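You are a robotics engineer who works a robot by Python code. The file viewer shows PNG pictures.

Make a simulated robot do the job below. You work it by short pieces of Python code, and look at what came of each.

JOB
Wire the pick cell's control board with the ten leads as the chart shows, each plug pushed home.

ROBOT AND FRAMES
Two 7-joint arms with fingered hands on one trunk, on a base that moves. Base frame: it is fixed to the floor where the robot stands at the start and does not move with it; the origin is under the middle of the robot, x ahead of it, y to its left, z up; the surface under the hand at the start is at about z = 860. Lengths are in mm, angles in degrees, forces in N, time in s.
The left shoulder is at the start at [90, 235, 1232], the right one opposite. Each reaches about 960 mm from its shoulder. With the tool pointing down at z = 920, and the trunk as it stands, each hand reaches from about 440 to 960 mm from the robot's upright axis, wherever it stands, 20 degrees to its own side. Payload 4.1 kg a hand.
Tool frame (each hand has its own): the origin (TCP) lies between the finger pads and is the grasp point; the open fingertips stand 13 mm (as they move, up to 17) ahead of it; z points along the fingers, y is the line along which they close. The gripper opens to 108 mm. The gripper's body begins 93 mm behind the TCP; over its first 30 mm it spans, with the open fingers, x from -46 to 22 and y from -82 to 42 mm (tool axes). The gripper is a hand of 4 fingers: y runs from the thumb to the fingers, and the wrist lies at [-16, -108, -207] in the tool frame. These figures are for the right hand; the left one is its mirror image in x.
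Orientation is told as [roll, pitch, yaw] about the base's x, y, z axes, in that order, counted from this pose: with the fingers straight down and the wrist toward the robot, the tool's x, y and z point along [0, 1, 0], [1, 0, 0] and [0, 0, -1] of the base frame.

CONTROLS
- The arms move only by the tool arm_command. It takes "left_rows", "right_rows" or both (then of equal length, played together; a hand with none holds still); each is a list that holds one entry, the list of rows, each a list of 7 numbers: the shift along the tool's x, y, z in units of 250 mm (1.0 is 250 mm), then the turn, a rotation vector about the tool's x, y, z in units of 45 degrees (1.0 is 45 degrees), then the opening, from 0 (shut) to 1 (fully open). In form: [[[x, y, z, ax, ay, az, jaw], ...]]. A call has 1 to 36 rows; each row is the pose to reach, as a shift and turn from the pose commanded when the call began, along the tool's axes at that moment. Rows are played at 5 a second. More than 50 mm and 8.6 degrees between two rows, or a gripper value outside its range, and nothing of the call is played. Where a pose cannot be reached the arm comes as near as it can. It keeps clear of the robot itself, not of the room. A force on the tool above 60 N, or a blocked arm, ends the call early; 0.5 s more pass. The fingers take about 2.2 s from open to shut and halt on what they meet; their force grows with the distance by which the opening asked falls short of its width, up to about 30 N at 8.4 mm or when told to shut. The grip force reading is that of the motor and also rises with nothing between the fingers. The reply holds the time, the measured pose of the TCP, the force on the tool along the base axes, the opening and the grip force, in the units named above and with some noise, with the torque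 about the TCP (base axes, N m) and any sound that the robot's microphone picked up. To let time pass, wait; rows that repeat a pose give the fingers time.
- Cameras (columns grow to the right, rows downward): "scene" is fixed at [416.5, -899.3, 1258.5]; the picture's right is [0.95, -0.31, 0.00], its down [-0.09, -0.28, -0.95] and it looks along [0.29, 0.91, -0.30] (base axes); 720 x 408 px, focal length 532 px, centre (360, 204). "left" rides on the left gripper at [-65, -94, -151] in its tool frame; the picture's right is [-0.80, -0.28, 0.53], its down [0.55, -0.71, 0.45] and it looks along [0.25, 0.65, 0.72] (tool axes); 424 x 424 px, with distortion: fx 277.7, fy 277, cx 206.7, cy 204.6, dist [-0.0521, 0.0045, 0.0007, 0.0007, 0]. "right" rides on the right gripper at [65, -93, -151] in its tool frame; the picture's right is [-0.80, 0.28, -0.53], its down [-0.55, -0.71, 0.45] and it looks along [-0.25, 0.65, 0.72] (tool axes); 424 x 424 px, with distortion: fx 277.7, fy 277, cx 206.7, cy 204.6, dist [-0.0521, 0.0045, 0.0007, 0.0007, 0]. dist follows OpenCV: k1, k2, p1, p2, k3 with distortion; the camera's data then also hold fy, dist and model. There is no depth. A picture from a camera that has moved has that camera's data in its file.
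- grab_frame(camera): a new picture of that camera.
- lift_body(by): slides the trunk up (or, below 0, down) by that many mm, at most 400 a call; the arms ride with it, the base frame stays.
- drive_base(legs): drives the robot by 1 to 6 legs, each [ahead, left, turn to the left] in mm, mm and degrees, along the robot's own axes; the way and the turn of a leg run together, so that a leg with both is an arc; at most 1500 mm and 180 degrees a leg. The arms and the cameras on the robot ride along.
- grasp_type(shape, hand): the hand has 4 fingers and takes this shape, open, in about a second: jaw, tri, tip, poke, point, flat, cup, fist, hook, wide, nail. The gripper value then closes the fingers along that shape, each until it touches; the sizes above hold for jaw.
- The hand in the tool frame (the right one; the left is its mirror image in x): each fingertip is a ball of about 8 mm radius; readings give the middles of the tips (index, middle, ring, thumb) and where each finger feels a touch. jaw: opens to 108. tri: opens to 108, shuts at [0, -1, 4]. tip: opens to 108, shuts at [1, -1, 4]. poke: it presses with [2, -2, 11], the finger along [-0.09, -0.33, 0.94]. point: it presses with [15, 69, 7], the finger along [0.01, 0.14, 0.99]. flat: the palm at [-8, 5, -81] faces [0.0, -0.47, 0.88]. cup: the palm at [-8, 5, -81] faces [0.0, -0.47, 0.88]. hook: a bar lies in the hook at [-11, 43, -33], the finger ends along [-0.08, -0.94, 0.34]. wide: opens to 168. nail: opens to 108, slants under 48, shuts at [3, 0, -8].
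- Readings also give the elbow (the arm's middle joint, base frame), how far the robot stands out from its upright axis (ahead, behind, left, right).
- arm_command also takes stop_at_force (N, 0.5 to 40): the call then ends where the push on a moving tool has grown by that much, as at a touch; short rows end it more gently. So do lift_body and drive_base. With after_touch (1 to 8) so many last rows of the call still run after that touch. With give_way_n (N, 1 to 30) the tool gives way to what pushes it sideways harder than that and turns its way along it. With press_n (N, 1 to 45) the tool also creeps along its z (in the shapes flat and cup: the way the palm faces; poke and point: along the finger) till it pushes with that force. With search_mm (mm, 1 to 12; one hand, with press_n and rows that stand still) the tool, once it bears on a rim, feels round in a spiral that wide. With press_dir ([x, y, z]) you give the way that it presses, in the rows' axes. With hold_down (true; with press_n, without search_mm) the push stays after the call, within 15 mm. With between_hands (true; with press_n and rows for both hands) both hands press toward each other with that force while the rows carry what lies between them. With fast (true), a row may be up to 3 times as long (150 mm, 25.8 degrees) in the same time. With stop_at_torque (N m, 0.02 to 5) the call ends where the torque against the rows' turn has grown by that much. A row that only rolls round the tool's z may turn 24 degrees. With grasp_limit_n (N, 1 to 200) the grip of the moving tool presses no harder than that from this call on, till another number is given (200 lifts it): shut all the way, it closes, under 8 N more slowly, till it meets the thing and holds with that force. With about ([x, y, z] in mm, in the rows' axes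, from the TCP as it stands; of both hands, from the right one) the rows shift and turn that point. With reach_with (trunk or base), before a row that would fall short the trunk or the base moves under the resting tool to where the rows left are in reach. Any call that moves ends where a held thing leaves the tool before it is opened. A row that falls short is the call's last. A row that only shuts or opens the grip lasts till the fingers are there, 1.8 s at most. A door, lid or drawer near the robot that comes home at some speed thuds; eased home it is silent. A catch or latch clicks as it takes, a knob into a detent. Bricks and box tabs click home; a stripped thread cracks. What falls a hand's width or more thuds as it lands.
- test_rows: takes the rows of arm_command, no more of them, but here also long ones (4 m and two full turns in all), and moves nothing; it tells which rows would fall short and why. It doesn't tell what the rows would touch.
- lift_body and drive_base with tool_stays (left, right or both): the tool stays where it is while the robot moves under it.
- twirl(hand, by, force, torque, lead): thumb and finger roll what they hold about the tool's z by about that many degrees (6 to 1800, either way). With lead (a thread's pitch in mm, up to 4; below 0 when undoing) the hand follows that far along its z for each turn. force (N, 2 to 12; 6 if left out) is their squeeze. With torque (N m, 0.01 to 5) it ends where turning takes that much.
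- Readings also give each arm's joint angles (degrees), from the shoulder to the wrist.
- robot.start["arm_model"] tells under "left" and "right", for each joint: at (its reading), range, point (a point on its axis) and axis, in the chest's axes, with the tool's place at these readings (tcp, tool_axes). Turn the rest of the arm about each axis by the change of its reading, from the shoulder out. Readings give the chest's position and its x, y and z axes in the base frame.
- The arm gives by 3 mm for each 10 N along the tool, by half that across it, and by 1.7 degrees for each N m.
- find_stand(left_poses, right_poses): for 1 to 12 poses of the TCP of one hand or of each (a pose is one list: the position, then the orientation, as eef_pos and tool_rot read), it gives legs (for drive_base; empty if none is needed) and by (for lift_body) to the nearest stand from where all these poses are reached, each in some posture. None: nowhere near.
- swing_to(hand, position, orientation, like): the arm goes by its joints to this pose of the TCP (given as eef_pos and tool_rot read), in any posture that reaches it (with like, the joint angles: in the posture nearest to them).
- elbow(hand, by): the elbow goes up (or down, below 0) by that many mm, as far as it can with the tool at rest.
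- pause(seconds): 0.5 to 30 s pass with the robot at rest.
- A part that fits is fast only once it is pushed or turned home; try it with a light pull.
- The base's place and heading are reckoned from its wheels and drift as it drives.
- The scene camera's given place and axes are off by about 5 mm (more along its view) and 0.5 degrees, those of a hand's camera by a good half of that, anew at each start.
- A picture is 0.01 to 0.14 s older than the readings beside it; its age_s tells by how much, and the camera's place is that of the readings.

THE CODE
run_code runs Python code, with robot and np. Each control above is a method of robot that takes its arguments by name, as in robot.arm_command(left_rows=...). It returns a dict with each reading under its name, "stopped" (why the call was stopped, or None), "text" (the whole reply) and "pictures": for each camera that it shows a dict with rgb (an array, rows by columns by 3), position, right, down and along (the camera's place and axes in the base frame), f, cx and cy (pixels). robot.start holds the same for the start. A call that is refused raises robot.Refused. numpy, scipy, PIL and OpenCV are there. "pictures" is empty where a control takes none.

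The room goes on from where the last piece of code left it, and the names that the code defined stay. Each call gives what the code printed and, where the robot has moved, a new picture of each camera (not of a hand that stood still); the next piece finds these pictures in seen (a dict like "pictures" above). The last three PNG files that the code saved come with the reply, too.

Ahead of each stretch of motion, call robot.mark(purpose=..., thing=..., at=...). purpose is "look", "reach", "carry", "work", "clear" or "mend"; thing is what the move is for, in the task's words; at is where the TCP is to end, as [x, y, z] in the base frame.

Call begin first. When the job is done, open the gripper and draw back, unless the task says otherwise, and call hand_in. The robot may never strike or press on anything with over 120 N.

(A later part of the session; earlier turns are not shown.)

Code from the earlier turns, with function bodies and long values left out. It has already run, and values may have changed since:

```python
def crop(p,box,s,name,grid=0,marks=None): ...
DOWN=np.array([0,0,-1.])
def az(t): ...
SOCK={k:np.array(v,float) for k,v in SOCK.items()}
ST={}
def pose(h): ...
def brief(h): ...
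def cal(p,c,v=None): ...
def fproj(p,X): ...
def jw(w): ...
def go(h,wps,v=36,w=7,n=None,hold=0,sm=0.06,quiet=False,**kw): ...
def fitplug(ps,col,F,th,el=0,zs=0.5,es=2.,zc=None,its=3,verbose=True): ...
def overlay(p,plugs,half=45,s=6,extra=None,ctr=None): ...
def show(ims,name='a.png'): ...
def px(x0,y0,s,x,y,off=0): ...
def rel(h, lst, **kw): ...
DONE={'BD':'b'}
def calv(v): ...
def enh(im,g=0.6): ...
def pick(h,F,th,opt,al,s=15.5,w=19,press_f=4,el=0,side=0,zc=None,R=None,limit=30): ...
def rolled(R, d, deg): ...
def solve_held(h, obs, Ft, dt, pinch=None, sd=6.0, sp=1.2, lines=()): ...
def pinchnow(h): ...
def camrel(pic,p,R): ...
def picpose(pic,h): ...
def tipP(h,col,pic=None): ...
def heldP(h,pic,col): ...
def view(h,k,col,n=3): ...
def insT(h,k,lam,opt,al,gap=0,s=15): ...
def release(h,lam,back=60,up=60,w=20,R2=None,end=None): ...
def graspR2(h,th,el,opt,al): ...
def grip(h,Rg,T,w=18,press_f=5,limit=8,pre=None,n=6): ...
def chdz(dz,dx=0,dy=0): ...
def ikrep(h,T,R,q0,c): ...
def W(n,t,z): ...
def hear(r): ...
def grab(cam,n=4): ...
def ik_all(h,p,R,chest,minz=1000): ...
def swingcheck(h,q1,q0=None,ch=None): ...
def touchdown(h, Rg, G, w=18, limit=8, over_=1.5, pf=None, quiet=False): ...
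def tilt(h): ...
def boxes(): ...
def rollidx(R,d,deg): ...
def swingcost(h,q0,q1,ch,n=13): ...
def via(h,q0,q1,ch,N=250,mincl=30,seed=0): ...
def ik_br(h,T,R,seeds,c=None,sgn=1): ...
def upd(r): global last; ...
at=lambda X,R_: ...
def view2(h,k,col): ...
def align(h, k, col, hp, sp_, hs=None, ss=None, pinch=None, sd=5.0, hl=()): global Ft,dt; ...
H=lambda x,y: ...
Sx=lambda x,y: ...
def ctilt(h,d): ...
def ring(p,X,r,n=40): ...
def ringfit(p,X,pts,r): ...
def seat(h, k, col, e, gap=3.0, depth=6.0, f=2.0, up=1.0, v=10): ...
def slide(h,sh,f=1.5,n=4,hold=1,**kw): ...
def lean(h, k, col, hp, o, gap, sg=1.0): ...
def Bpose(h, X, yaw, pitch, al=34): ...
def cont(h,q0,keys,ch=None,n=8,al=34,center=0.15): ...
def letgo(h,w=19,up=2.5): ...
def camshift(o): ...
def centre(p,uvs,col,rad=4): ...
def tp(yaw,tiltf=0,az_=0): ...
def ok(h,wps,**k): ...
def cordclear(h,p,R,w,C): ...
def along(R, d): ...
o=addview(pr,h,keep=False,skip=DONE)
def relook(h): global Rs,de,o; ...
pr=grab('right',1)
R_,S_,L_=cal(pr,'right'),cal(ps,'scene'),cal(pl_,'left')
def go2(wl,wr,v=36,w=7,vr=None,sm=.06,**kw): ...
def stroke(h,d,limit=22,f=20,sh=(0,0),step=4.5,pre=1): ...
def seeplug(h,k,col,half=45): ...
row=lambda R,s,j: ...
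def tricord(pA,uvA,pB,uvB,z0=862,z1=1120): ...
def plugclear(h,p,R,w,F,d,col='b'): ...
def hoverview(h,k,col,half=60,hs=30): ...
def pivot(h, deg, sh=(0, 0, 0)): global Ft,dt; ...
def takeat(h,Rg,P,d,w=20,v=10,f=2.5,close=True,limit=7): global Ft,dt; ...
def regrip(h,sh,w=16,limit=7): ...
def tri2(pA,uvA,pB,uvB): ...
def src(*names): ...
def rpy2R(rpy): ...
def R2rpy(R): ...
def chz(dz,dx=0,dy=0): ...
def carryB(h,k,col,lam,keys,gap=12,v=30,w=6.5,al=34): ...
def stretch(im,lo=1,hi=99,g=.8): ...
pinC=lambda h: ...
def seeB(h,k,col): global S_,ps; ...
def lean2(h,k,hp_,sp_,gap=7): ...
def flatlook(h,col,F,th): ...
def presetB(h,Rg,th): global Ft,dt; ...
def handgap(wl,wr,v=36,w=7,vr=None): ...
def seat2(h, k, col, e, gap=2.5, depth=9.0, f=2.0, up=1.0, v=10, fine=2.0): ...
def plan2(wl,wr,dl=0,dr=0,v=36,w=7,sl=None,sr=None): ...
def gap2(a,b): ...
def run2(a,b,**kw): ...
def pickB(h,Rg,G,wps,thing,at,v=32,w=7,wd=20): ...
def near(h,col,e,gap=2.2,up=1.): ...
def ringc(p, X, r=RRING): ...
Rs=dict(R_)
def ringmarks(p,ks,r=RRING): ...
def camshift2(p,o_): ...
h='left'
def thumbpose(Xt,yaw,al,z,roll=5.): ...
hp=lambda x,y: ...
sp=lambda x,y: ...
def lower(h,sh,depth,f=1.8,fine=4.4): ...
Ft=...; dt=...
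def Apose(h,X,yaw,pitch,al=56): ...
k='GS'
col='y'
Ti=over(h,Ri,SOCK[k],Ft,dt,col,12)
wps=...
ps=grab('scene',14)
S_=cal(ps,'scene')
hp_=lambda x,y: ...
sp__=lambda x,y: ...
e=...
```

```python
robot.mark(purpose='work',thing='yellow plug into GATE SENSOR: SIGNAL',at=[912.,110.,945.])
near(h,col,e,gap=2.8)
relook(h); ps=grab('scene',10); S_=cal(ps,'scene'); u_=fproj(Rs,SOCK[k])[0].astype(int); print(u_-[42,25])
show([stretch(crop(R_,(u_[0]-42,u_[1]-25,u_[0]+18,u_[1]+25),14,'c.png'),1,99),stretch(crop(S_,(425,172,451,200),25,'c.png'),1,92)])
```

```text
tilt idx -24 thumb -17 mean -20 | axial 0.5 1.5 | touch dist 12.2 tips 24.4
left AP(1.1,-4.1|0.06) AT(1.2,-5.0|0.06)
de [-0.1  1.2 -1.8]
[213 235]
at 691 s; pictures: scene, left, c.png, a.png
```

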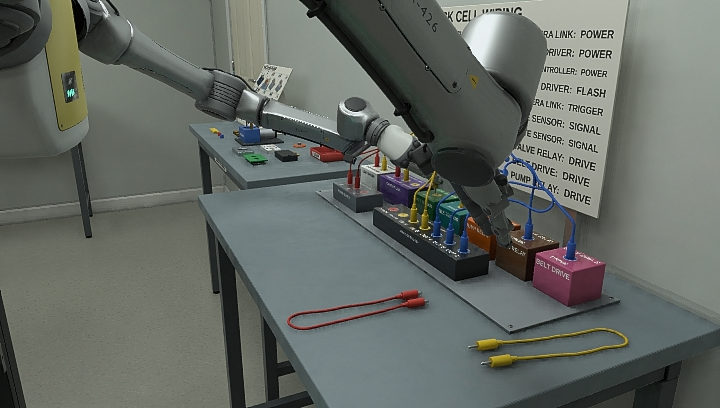

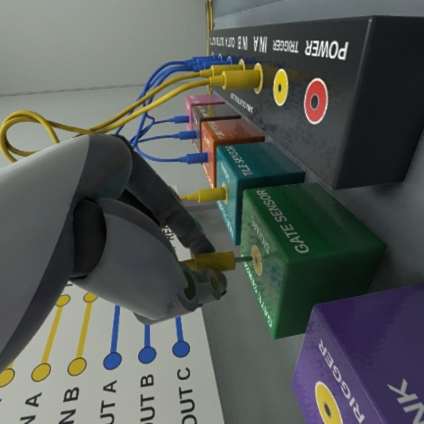

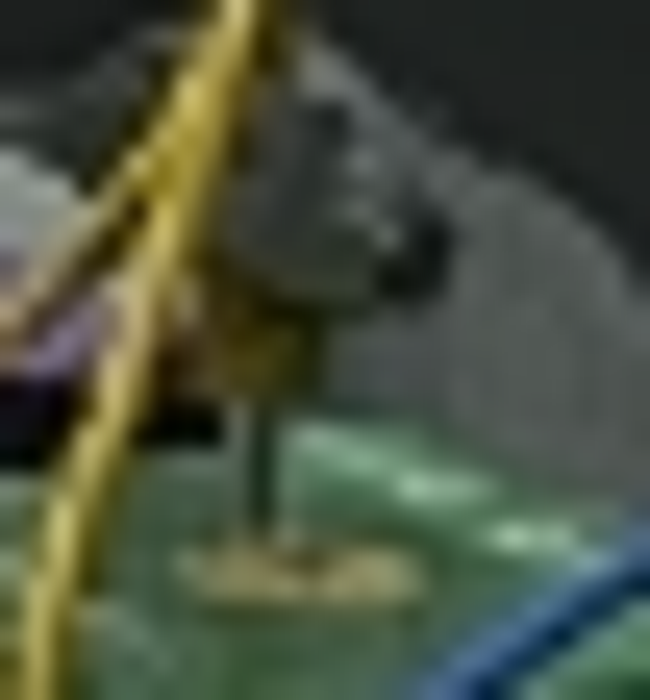

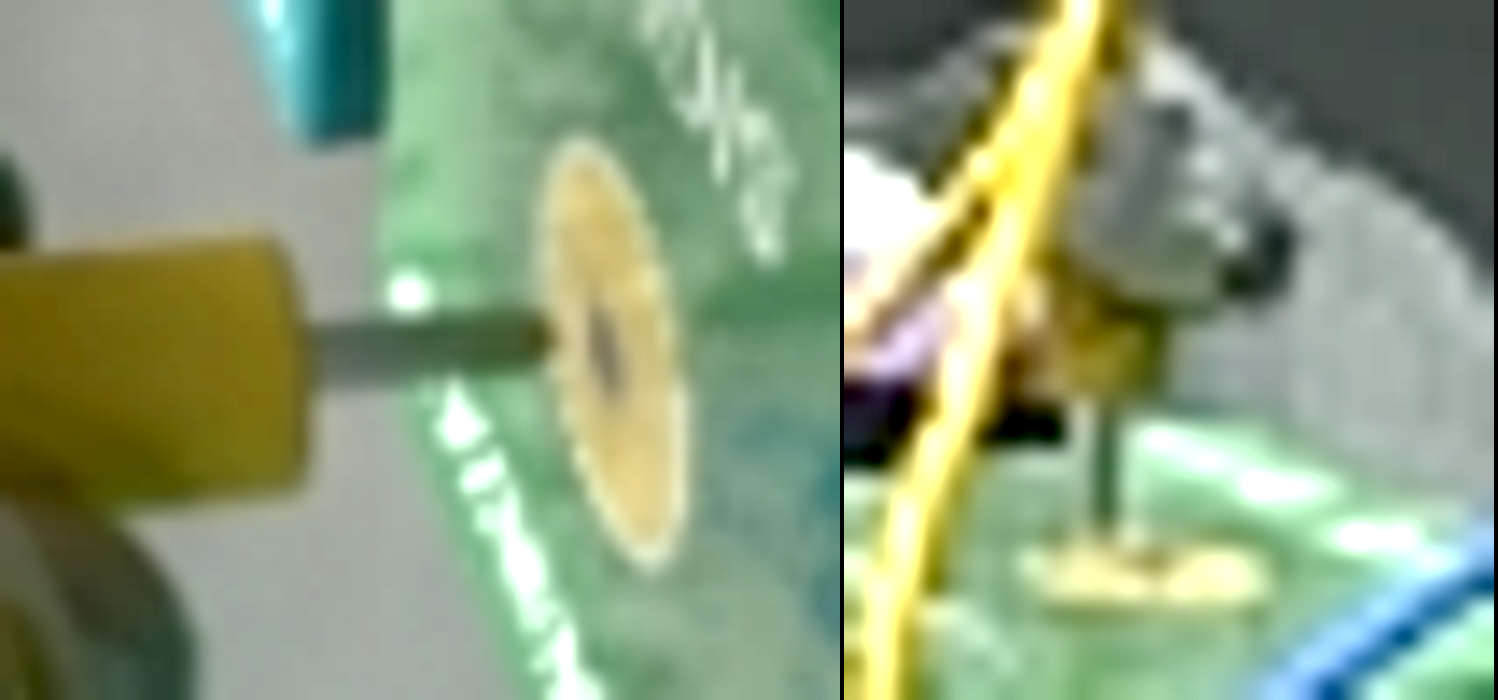

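```python
brief(h)
hp_=lambda x,y:px(213,235,14,x,y); sp__=lambda x,y:px(425,172,25,x,y,844)
e=align(h,k,col,[(14.7,hp_(558,338),.4),(0,hp_(289,363),.35),(-20,hp_(-95,397),np.array([5,.5]))],[(0,sp__(1108,390),.35),(14.7,sp__(1107,535),np.array([.25,.6]))],hs=[(SOCK[a],o[a]) for a in o]+[(SOCK[k],hp_(608,354))],ss=sp__(1148,570))
print(Ft,dt); p,R=picpose(pr,h); c=np.array(ST[h+'_fingertips']); v=(c[0]+c[3])/2-Ft; print('s',v@dt,'off',v-(v@dt)*dt)
```

```text
t 689.4 left pos [912.7, 111.7, 962.3] rot [54.7, -6.2, -97.9] F [-0.3, 0.3, -0.3] T [0.02, 0.0, 0.0] open 9.9 grip 3.3 q [47.4, 41.6, -57.6, 68.7, -52.6, 21.4, 49.1] tips [-0.4, 11.5, 4.4] [0.5, -12.8, 2.7] stopped None
   >> left_touch: [[-1.8, 5.5, 2.1], -, -, [-2.4, -6.7, 2.5]]
   >> left joints allow a turn about the tool's z of: [240.0, -90.0]
e [ 2.6 -1.7 -2.5] sd [0.4 0.4 0.3] dir [  2.7   5.1 -99.8] delta [-0.5  2.3 -1.2] maxres 3.1
[-15.7  -3.8  10.9] [-0.8 -0.2  0.6]
s -17.302983155476294 off [2.  0.3 2.8]
at 691 s; pictures: none, as the robot has not moved
```

```python
near(h,col,e,gap=1.8,up=.6); brief(h)
def seepin(h,k,sb=None):
    global ps,S_
    relook(h); ps=grab('scene',8); S_=cal(ps,'scene'); u_=fproj(Rs,SOCK[k])[0].astype(int); v_=fproj(S_,SOCK[k])[0].astype(int); x0,y0=(u_-[42,25]) if h=='left' else (u_-[18,25]); print('hand crop',x0,y0,'x14; scene crop',v_-[13,22],'x25 off 844')
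    show([stretch(crop(R_,(x0,y0,x0+60,y0+50),14,'c.png'),1,99),stretch(crop(S_,(v_[0]-13,v_[1]-22,v_[0]+13,v_[1]+6),25,'c.png'),1,92)])
seepin(h,k)
```

```text
tilt idx -31 thumb -20 mean -26 | axial 1.5 1.3 | touch dist 13.9 tips 24.4
t 692.1 left pos [916.4, 111.8, 962.6] rot [54.3, -8.1, -98.0] F [-0.2, 0.8, -0.2] T [0.0, 0.0, -0.04] open 9.9 grip 4.2 q [46.7, 40.4, -55.8, 67.1, -50.8, 23.2, 47.4] tips [-0.4, 11.5, 4.4] [0.5, -12.8, 2.7] stopped None
   >> left_touch: [[-2.8, 6.4, 2.4], -, -, [-2.4, -7.5, 2.4]]
   >> left joints allow a turn about the tool's z of: [240.0, -90.0]
left AP(2.0,-1.0|0.06) AT(2.0,-1.3|0.06)
de [-1.6 -0.1 -0.6]
hand crop 213 234 x14; scene crop [423 172] x25 off 844
at 692 s; pictures: scene, left, c.png, a.png
```

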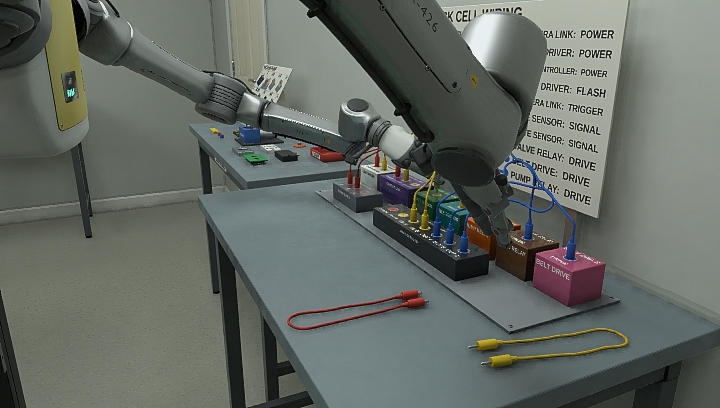

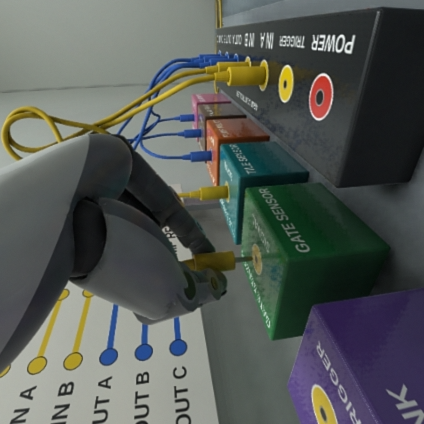

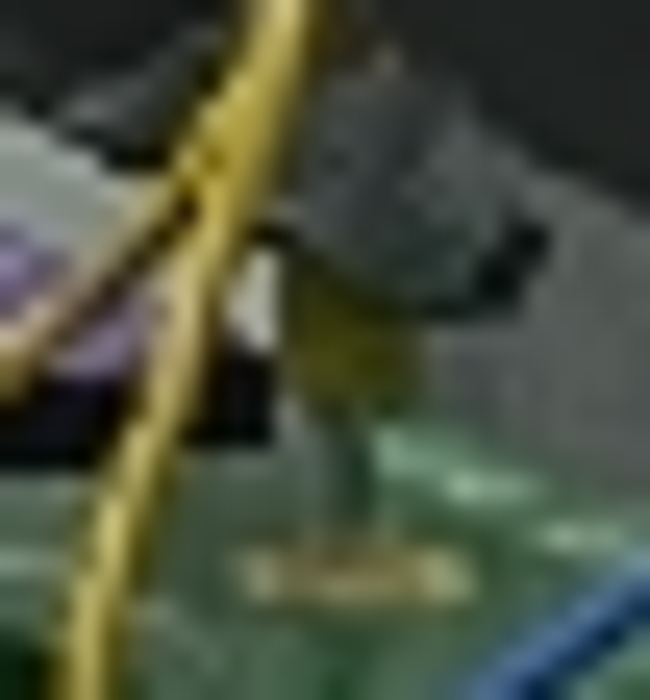

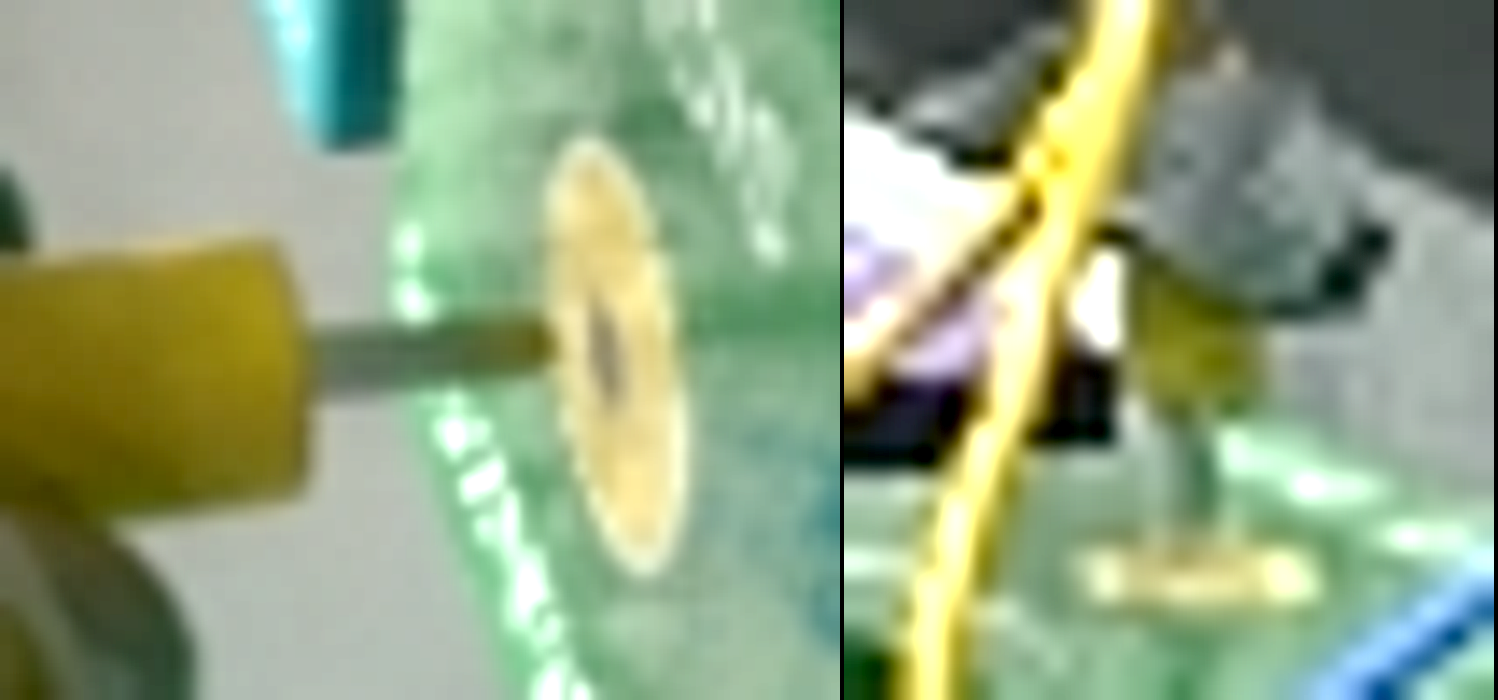

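```python
hp_=lambda x,y:px(213,234,14,x,y); sp__=lambda x,y:px(423,172,25,x,y,844)
e=align(h,k,col,[(14.7,hp_(558,342),.4),(0,hp_(289,368),.35),(-20,hp_(-95,408),np.array([5,.5]))],[(0,sp__(1197,395),.35),(14.7,sp__(1197,535),np.array([.25,.6]))],hs=[(SOCK[a],o[a]) for a in o]+[(SOCK[k],hp_(608,355))],ss=sp__(1198,572))
if np.linalg.norm(e[:2])<1.6:
    lower(h,e[:2],9.,f=2.); seepin(h,k)
```

```text
e [ 0.2  1.  -1.7] sd [0.4 0.4 0.3] dir [   1.7    0.6 -100. ] delta [-2.   0.9 -0.1] maxres 2.8
t 694.3 left pos [916.9, 111.7, 954.5] rot [54.3, -8.0, -98.0] F [0.3, -0.5, -0.5] T [-0.01, -0.01, -0.02] open 10.6 grip 4.7 q [46.2, 39.7, -55.4, 66.3, -50.6, 23.3, 46.2] tips [-0.4, 11.5, 4.4] [0.5, -12.8, 2.7] stopped stopped in row 7 (left hand): the force on the tool changed by as much as was asked; the commanded pose now lies on the row's line, as far along as the tool got
   >> left_touch: [[-2.3, 5.4, 1.5], -, -, [-2.1, -6.9, 2.4]]
   >> left joints allow a turn about the tool's z of: [240.0, -90.0]
   >> stopped in row 7 (left hand): the force on the tool changed by as much as was asked; the commanded pose now lies on the row's line, as far along as the tool got
moved [ 0.5 -0.1 -8.1]
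tilt idx -30 thumb -17 mean -23 | axial 0.7 1.0 | touch dist 12.3 tips 24.4
left AP(1.6,-3.3|0.07) AT(1.8,-4.2|0.08)
de [-0.7  0.6 -1.5]
hand crop 204 235 x14; scene crop [423 172] x25 off 844
at 694 s; pictures: scene, left, c.png, a.png
```

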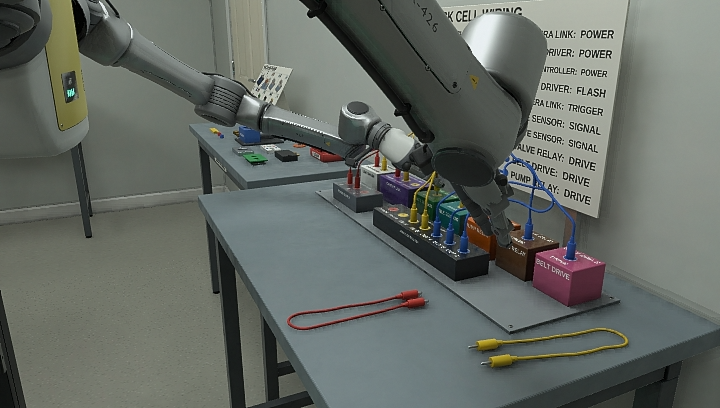

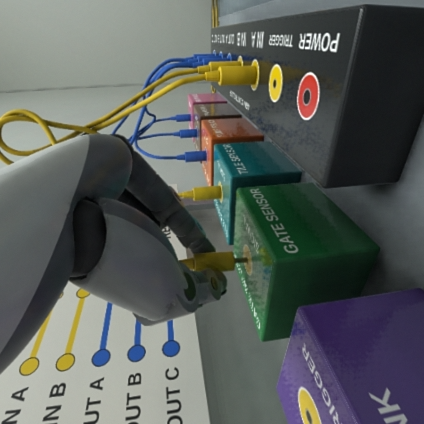

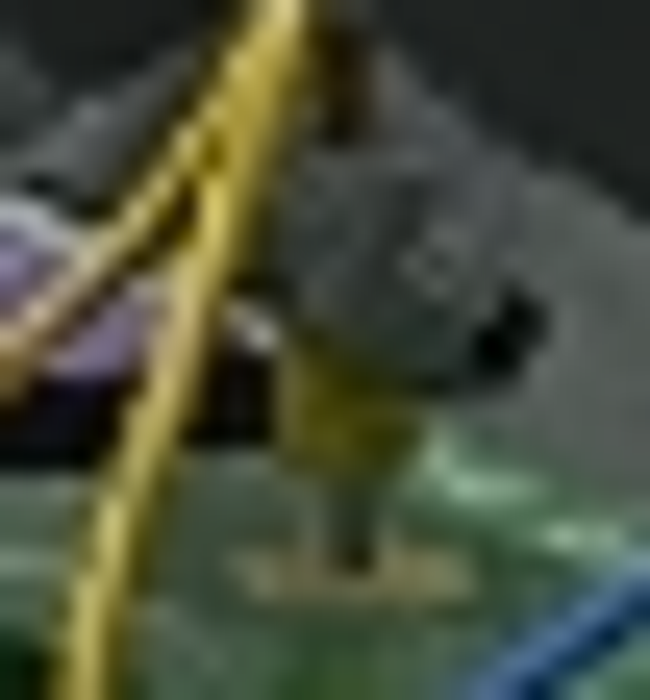

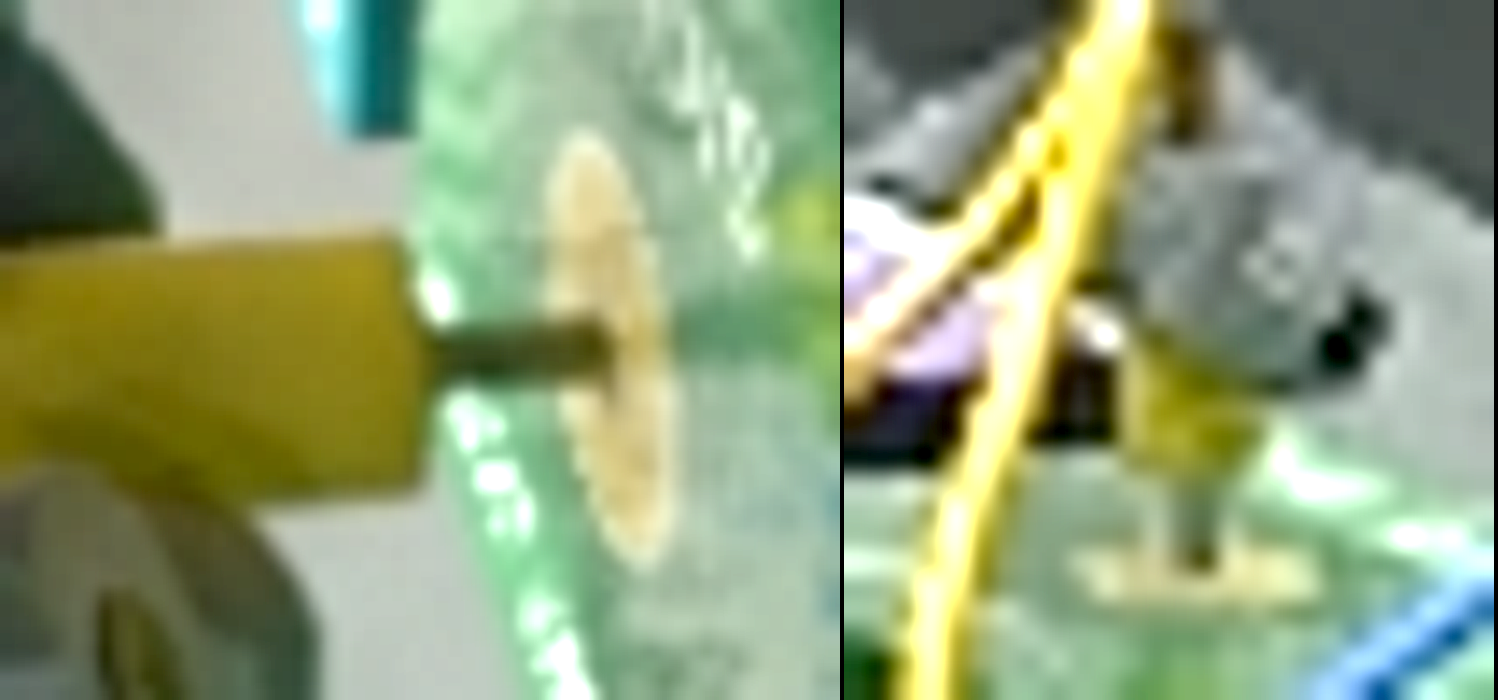

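```python
rel(h,[([0,0,0],jw(17)),(list(3.5*az(172)),jw(17))]); brief(h)
seepin(h,k); seeplug(h,k,col)
```

```text
t 696.2 left pos [912.3, 112.1, 953.9] rot [54.3, -8.1, -98.0] F [-0.9, -1.0, 0.0] T [0.0, 0.01, -0.02] open 18.0 grip 0.0 q [45.8, 40.2, -55.3, 67.1, -50.7, 23.1, 46.3] tips [-0.2, 16.4, 3.8] [0.0, -17.4, 3.7] stopped None
   >> left_touch: [[0.1, 10.2, 2.6], -, -, -]
   >> left joints allow a turn about the tool's z of: [240.0, -90.0]
left AP(0.0,-1.5|0.07) AT(0.0,-1.9|0.07)
de [ 0.4  0.3 -0.6]
hand crop 203 236 x14; scene crop [423 172] x25 off 844
left AP(0.0,-1.5|0.07) AT(0.0,-1.9|0.07)
de [ 0.4  0.3 -0.6]
at 696 s; pictures: scene, left, c.png, a.png
```

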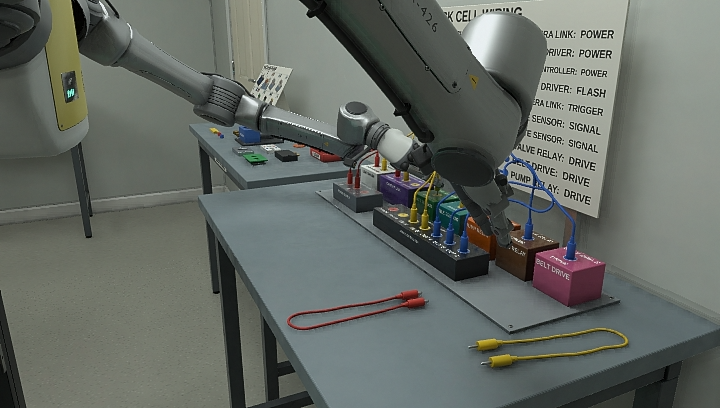

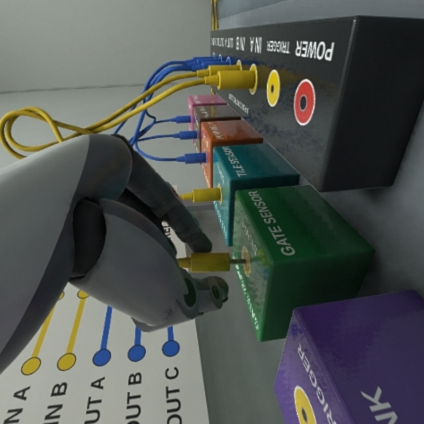

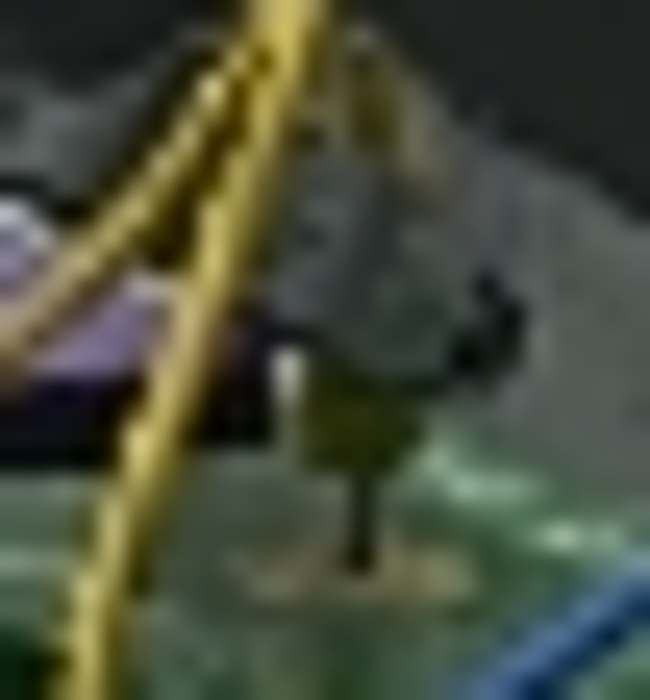

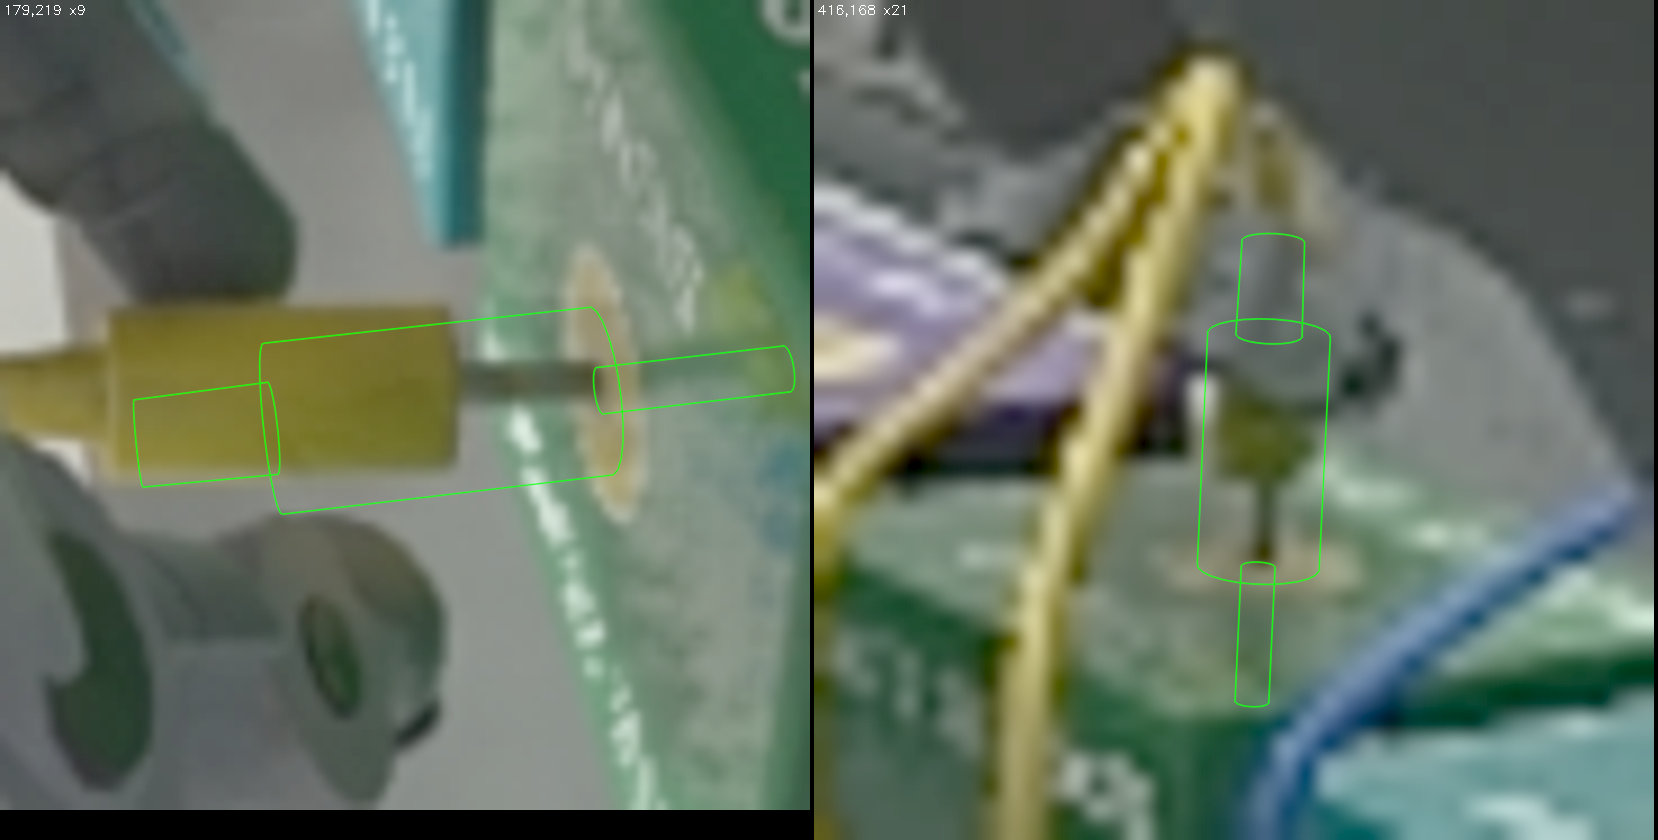

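```python
hp_=lambda x,y:px(179,219,9,x,y); sp__=lambda x,y:px(416,168,21,x,y,814)
u,g,tc=lean2(h,k,[(0,hp_(452,386),.4),(-25,hp_(112,391),.4)],[(0,sp__(1267,470),.3),(-40,sp__(1272,175),np.array([.4,3]))],gap=10)
off=tc-u*(tc[2]/u[2]); print('offset along board dir',off@az(352),'along y',off@az(82))
```

```text
top leans [-5.7 -9.6] gap 11.4 sd [1.3 1.2 0.2] res [-0.7  1.2  1.1 -0.4 -0.9 -0.8  0.3 -1.1  0.4]
tip centres - socket [ 0.3 -1.5 26.2]
offset along board dir 1.6352712331581503 along y 1.278783351325632
at 696 s; pictures: none, as the robot has not moved
```

```python
s1=1.3*az(172); s2=s1+1.4*az(352)
rel(h,[(s1,jw(17)),(s1,0.),(s1,0.),(s2,0.)],grasp_limit_n=8); brief(h); dt=pose(h)[1].T@DOWN; ctilt(h,dt)
seeplug(h,k,col)
```

```text
t 698.3 left pos [912.1, 112.3, 953.5] rot [54.3, -8.0, -97.9] F [0.0, 1.0, 0.5] T [0.03, 0.04, 0.01] open 10.7 grip 7.8 q [45.8, 40.2, -55.4, 67.2, -50.7, 23.0, 46.4] tips [-1.6, 14.9, 4.4] [-0.9, -9.7, 2.5] stopped None
   >> left_touch: [[1.0, 10.4, 4.1], -, -, [-1.5, -3.4, 4.4]]
   >> left joints allow a turn about the tool's z of: [240.0, -90.0]
tilt idx 16 thumb 11 mean 13 | axial -1.6 0.7 | touch dist 14.0 tips 24.7
left AP(0.0,-1.3|0.08) AT(-0.0,-1.7|0.07)
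de [ 0.5  0.1 -0.6]
at 698 s; pictures: scene, left, a.png
```

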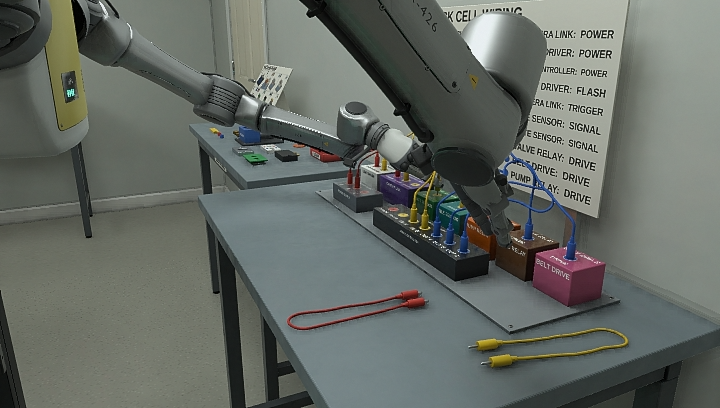

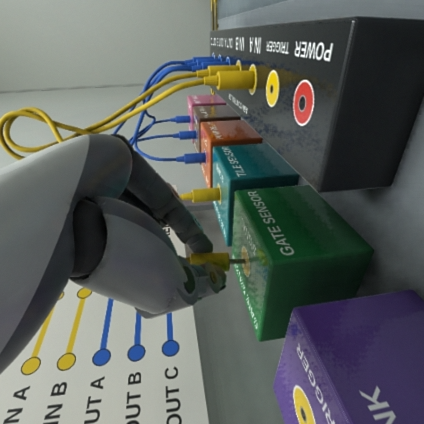

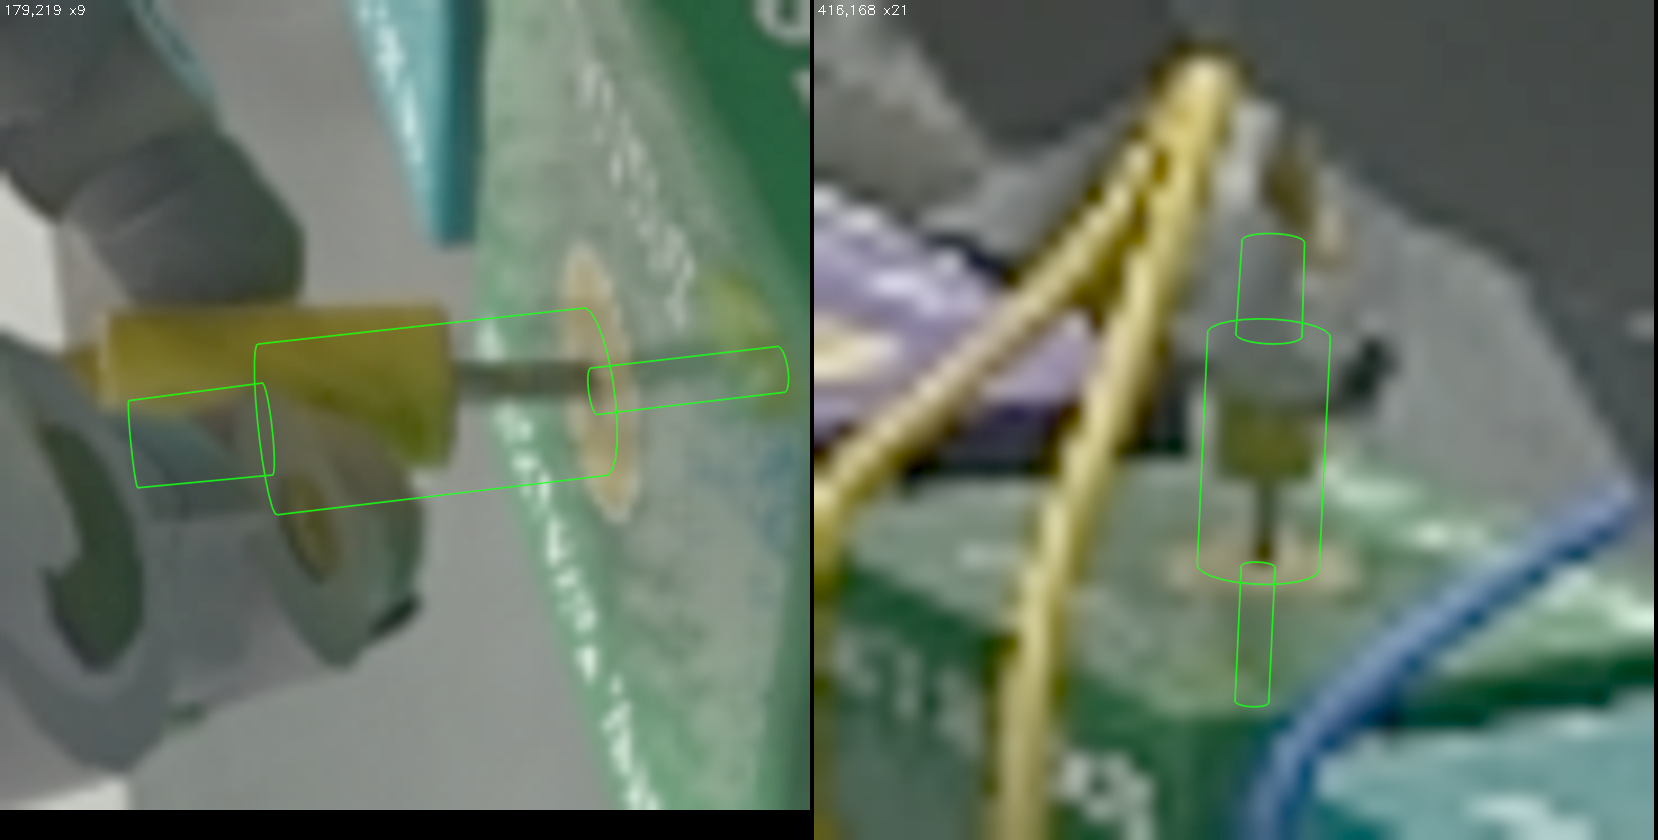

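```python
u,g,tc=lean2(h,k,[(0,hp_(450,386),.4),(-25,hp_(108,393),.4)],[(0,sp__(1268,470),.3),(-40,sp__(1290,180),np.array([.4,3]))],gap=10)
off=tc-u*(tc[2]/u[2]); print('offset along board dir',off@az(352),'along y',off@az(82))
sh=-u[:2]/u[2]*tc[2]; print(sh)
if np.linalg.norm(sh)<4.5:
    rel(h,[([sh[0],sh[1],0],0.)]); brief(h); ctilt(h,dt); seeplug(h,k,col)
```

```text
top leans [ -3.1 -11.5] gap 11.2 sd [1.3 1.2 0.2] res [-1.2  1.4  1.4 -0.5 -0.5 -0.5  0.1 -1.2  0.3]
tip centres - socket [-1.3 -4.3 25.5]
offset along board dir -0.2934308452740132 along y -1.4468080842500177
[0.8 2.9]
t 699.0 left pos [913.6, 116.0, 953.7] rot [54.3, -8.0, -98.0] F [-0.8, -1.2, 1.2] T [-0.02, 0.02, -0.03] open 9.5 grip 8.1 q [45.7, 40.2, -55.1, 66.8, -50.5, 23.5, 46.0] tips [-0.4, 14.4, 4.0] [-1.1, -8.7, 3.6] stopped None
   >> left_touch: [[0.6, 10.0, 3.4], -, -, [-1.1, -2.9, 4.9]]
   >> left joints allow a turn about the tool's z of: [240.0, -90.0]
tilt idx 1 thumb 10 mean 6 | axial -0.5 -0.1 | touch dist 13.1 tips 23.1
left AP(0.4,-2.0|0.08) AT(0.5,-2.8|0.07)
de [ 0.2  0.2 -1. ]
at 699 s; pictures: scene, a.png
```

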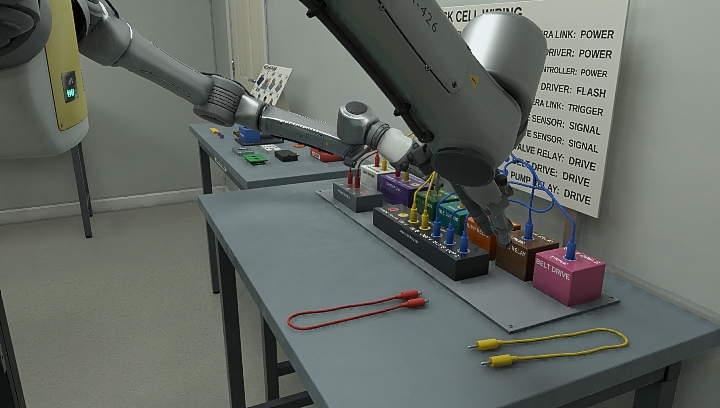

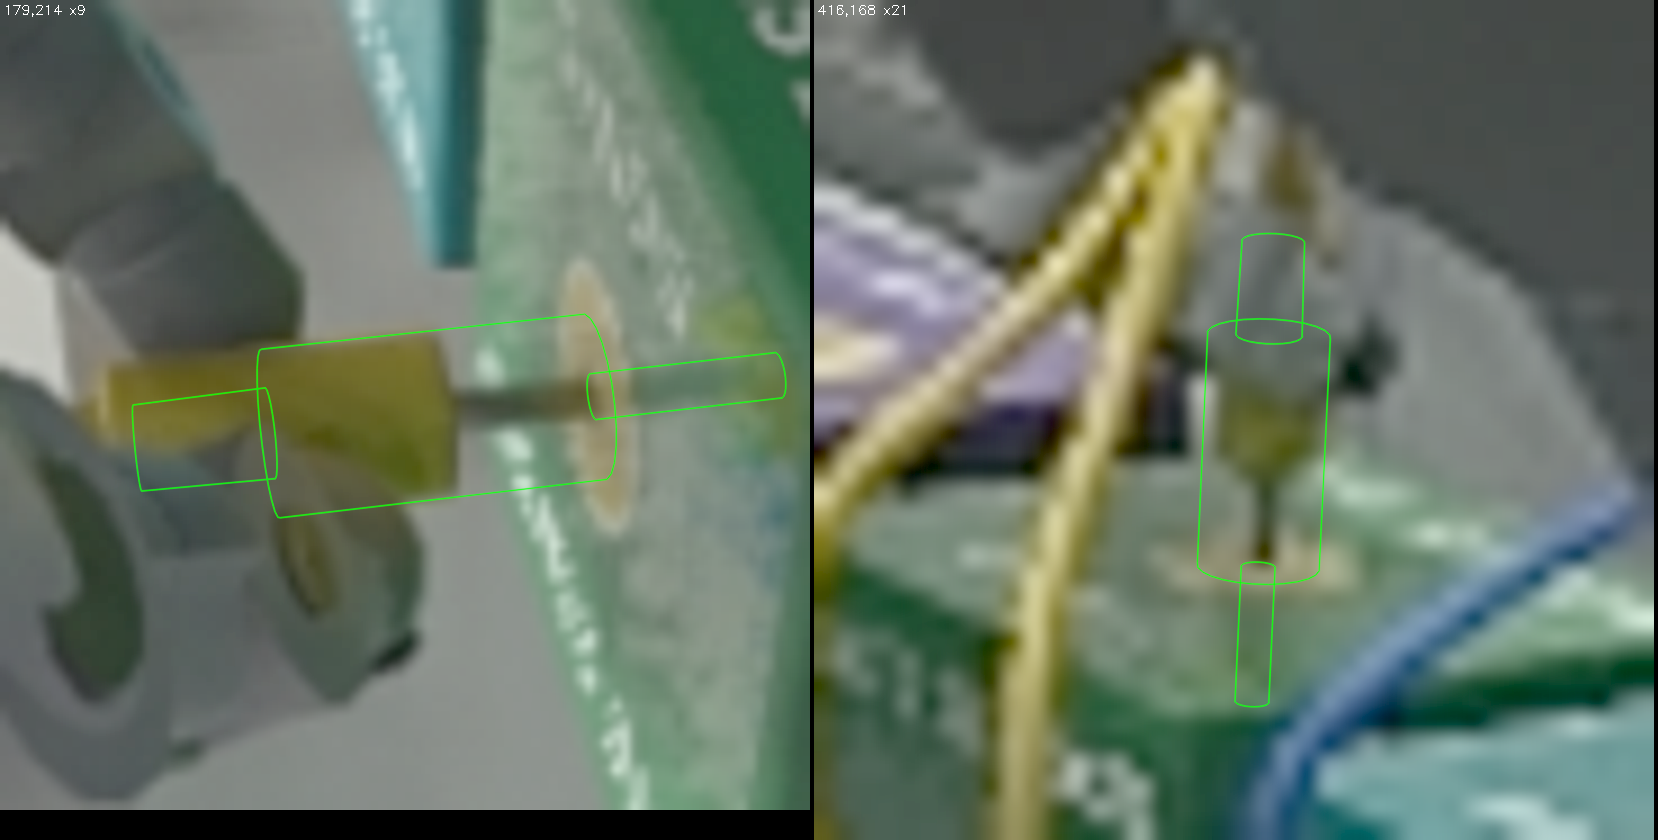

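```python
stroke(h,17.5,limit=19,f=17,sh=(0,-.3))
seeplug(h,k,col)
```

```text
!! heard: snap
t 700.5 left pos [913.7, 115.7, 941.6] rot [54.6, -8.3, -98.0] F [-0.7, 1.7, 11.1] T [-0.02, -0.05, 0.02] open 9.9 grip 19.0 q [44.3, 38.6, -53.8, 65.1, -49.8, 24.0, 43.0] tips [-0.9, 14.0, 4.6] [-0.7, -7.7, 3.4] stopped None
   >> left_touch: [[-0.1, 9.9, 4.5], -, -, [-1.2, -3.0, 4.3]]
   >> left joints allow a turn about the tool's z of: [240.0, -80.0]
   >> heard: snap
moved [  0.1  -0.3 -12.1]
tilt idx 5 thumb 5 mean 5 | axial -0.1 0.3 | touch dist 12.9 tips 21.7
left AP(1.0,-2.2|0.10) AT(1.0,-2.8|0.13)
de [-0.3  0.3 -0.8]
at 700 s; pictures: scene, left, a.png
```

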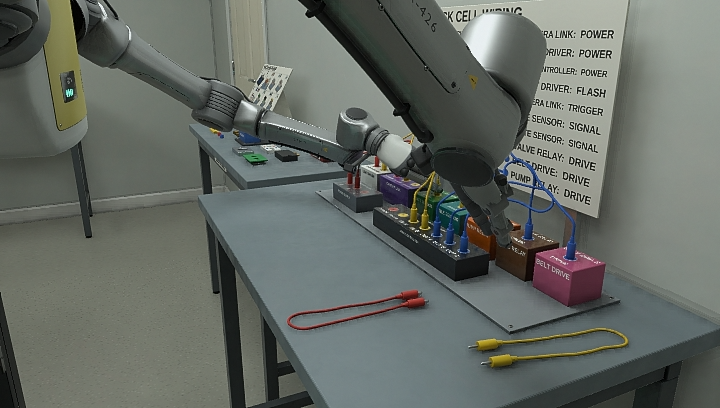

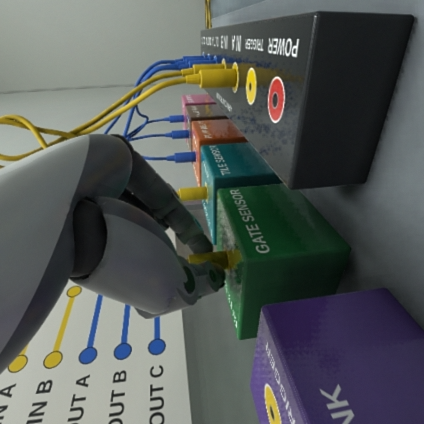

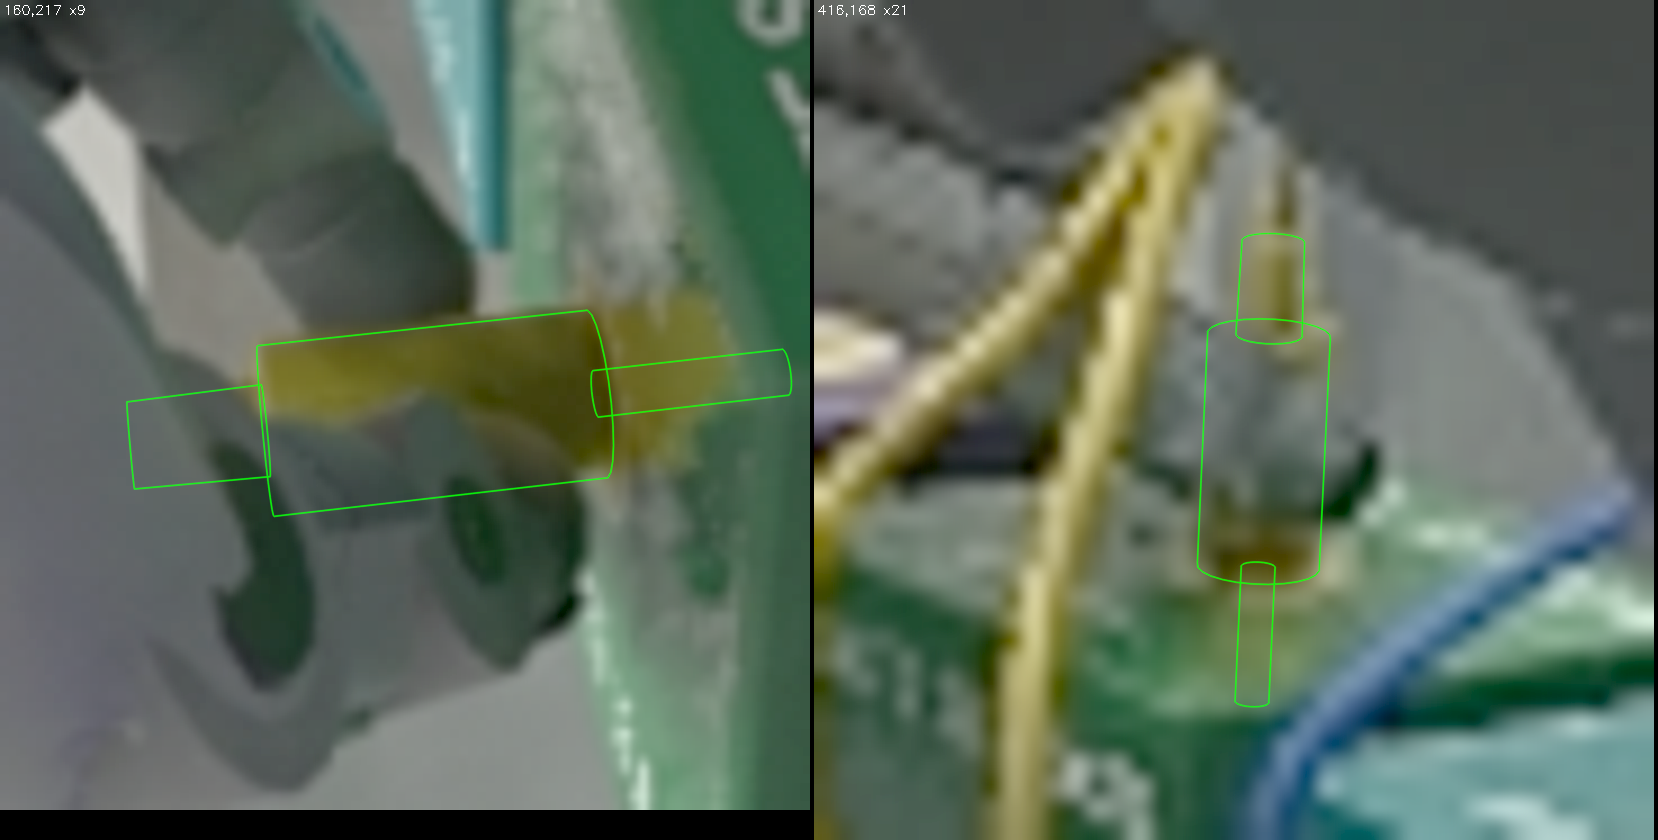

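```python
DONE['GS']='y'
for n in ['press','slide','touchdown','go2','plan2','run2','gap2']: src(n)
print(boxes()['table'],boxes()['board'])
ps=grab('scene',8); S_=cal(ps,'scene')
Fa,tha,_=fitplug([S_],'y',np.array([767,-359,867.2]),177,zs=.2,es=.3); Fb,thb,_=fitplug([S_],'y',np.array([765,-397,867.2]),177,zs=.2,es=.3)
show([enh(overlay(S_,[(Fa,az(tha),'y'),(Fb,az(thb),'y')],half=40,s=10))])
```

```text
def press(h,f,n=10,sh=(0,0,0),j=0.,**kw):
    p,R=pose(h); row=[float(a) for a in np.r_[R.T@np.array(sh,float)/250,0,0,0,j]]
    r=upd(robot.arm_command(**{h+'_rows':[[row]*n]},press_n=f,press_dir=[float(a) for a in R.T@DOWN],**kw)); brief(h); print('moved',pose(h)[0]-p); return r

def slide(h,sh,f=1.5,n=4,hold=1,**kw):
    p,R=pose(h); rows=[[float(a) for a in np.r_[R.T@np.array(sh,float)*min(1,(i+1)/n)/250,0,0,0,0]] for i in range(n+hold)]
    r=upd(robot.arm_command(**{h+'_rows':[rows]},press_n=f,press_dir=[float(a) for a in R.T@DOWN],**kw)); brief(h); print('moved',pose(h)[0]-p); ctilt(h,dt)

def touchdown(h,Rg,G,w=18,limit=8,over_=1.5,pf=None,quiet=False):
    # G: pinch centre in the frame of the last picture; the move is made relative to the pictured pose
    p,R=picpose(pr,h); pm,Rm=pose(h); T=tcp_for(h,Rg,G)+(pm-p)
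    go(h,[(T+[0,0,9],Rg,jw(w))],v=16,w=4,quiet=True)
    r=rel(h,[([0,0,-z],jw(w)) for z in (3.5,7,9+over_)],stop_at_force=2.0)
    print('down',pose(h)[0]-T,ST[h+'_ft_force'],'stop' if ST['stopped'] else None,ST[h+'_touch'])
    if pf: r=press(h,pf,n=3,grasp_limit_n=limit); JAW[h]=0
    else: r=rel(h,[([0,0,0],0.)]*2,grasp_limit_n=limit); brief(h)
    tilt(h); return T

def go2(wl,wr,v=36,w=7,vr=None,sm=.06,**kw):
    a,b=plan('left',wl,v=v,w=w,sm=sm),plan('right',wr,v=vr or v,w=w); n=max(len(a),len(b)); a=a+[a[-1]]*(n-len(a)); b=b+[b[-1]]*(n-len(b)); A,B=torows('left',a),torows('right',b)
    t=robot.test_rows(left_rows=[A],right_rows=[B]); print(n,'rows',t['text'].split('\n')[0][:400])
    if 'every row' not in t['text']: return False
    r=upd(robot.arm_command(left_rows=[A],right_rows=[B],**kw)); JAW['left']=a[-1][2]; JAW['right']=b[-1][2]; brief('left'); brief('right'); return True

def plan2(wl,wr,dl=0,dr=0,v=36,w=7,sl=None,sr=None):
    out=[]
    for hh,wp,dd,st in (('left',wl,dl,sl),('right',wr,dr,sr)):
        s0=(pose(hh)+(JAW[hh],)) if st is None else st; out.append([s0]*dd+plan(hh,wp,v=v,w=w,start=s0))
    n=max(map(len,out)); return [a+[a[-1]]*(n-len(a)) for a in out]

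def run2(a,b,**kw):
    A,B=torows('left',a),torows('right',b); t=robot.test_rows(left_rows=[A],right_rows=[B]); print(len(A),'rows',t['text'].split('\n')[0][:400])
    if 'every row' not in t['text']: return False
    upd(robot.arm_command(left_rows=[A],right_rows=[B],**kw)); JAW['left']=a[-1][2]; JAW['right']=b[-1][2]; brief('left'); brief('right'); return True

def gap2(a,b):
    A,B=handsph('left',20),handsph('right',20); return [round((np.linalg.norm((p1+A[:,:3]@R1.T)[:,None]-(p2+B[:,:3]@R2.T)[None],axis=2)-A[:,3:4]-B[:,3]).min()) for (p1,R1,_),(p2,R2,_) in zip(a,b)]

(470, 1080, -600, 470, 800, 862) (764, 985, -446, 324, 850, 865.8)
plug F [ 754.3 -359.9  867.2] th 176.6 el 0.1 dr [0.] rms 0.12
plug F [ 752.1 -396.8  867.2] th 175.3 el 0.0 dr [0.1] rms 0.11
at 700 s; pictures: a.png
```

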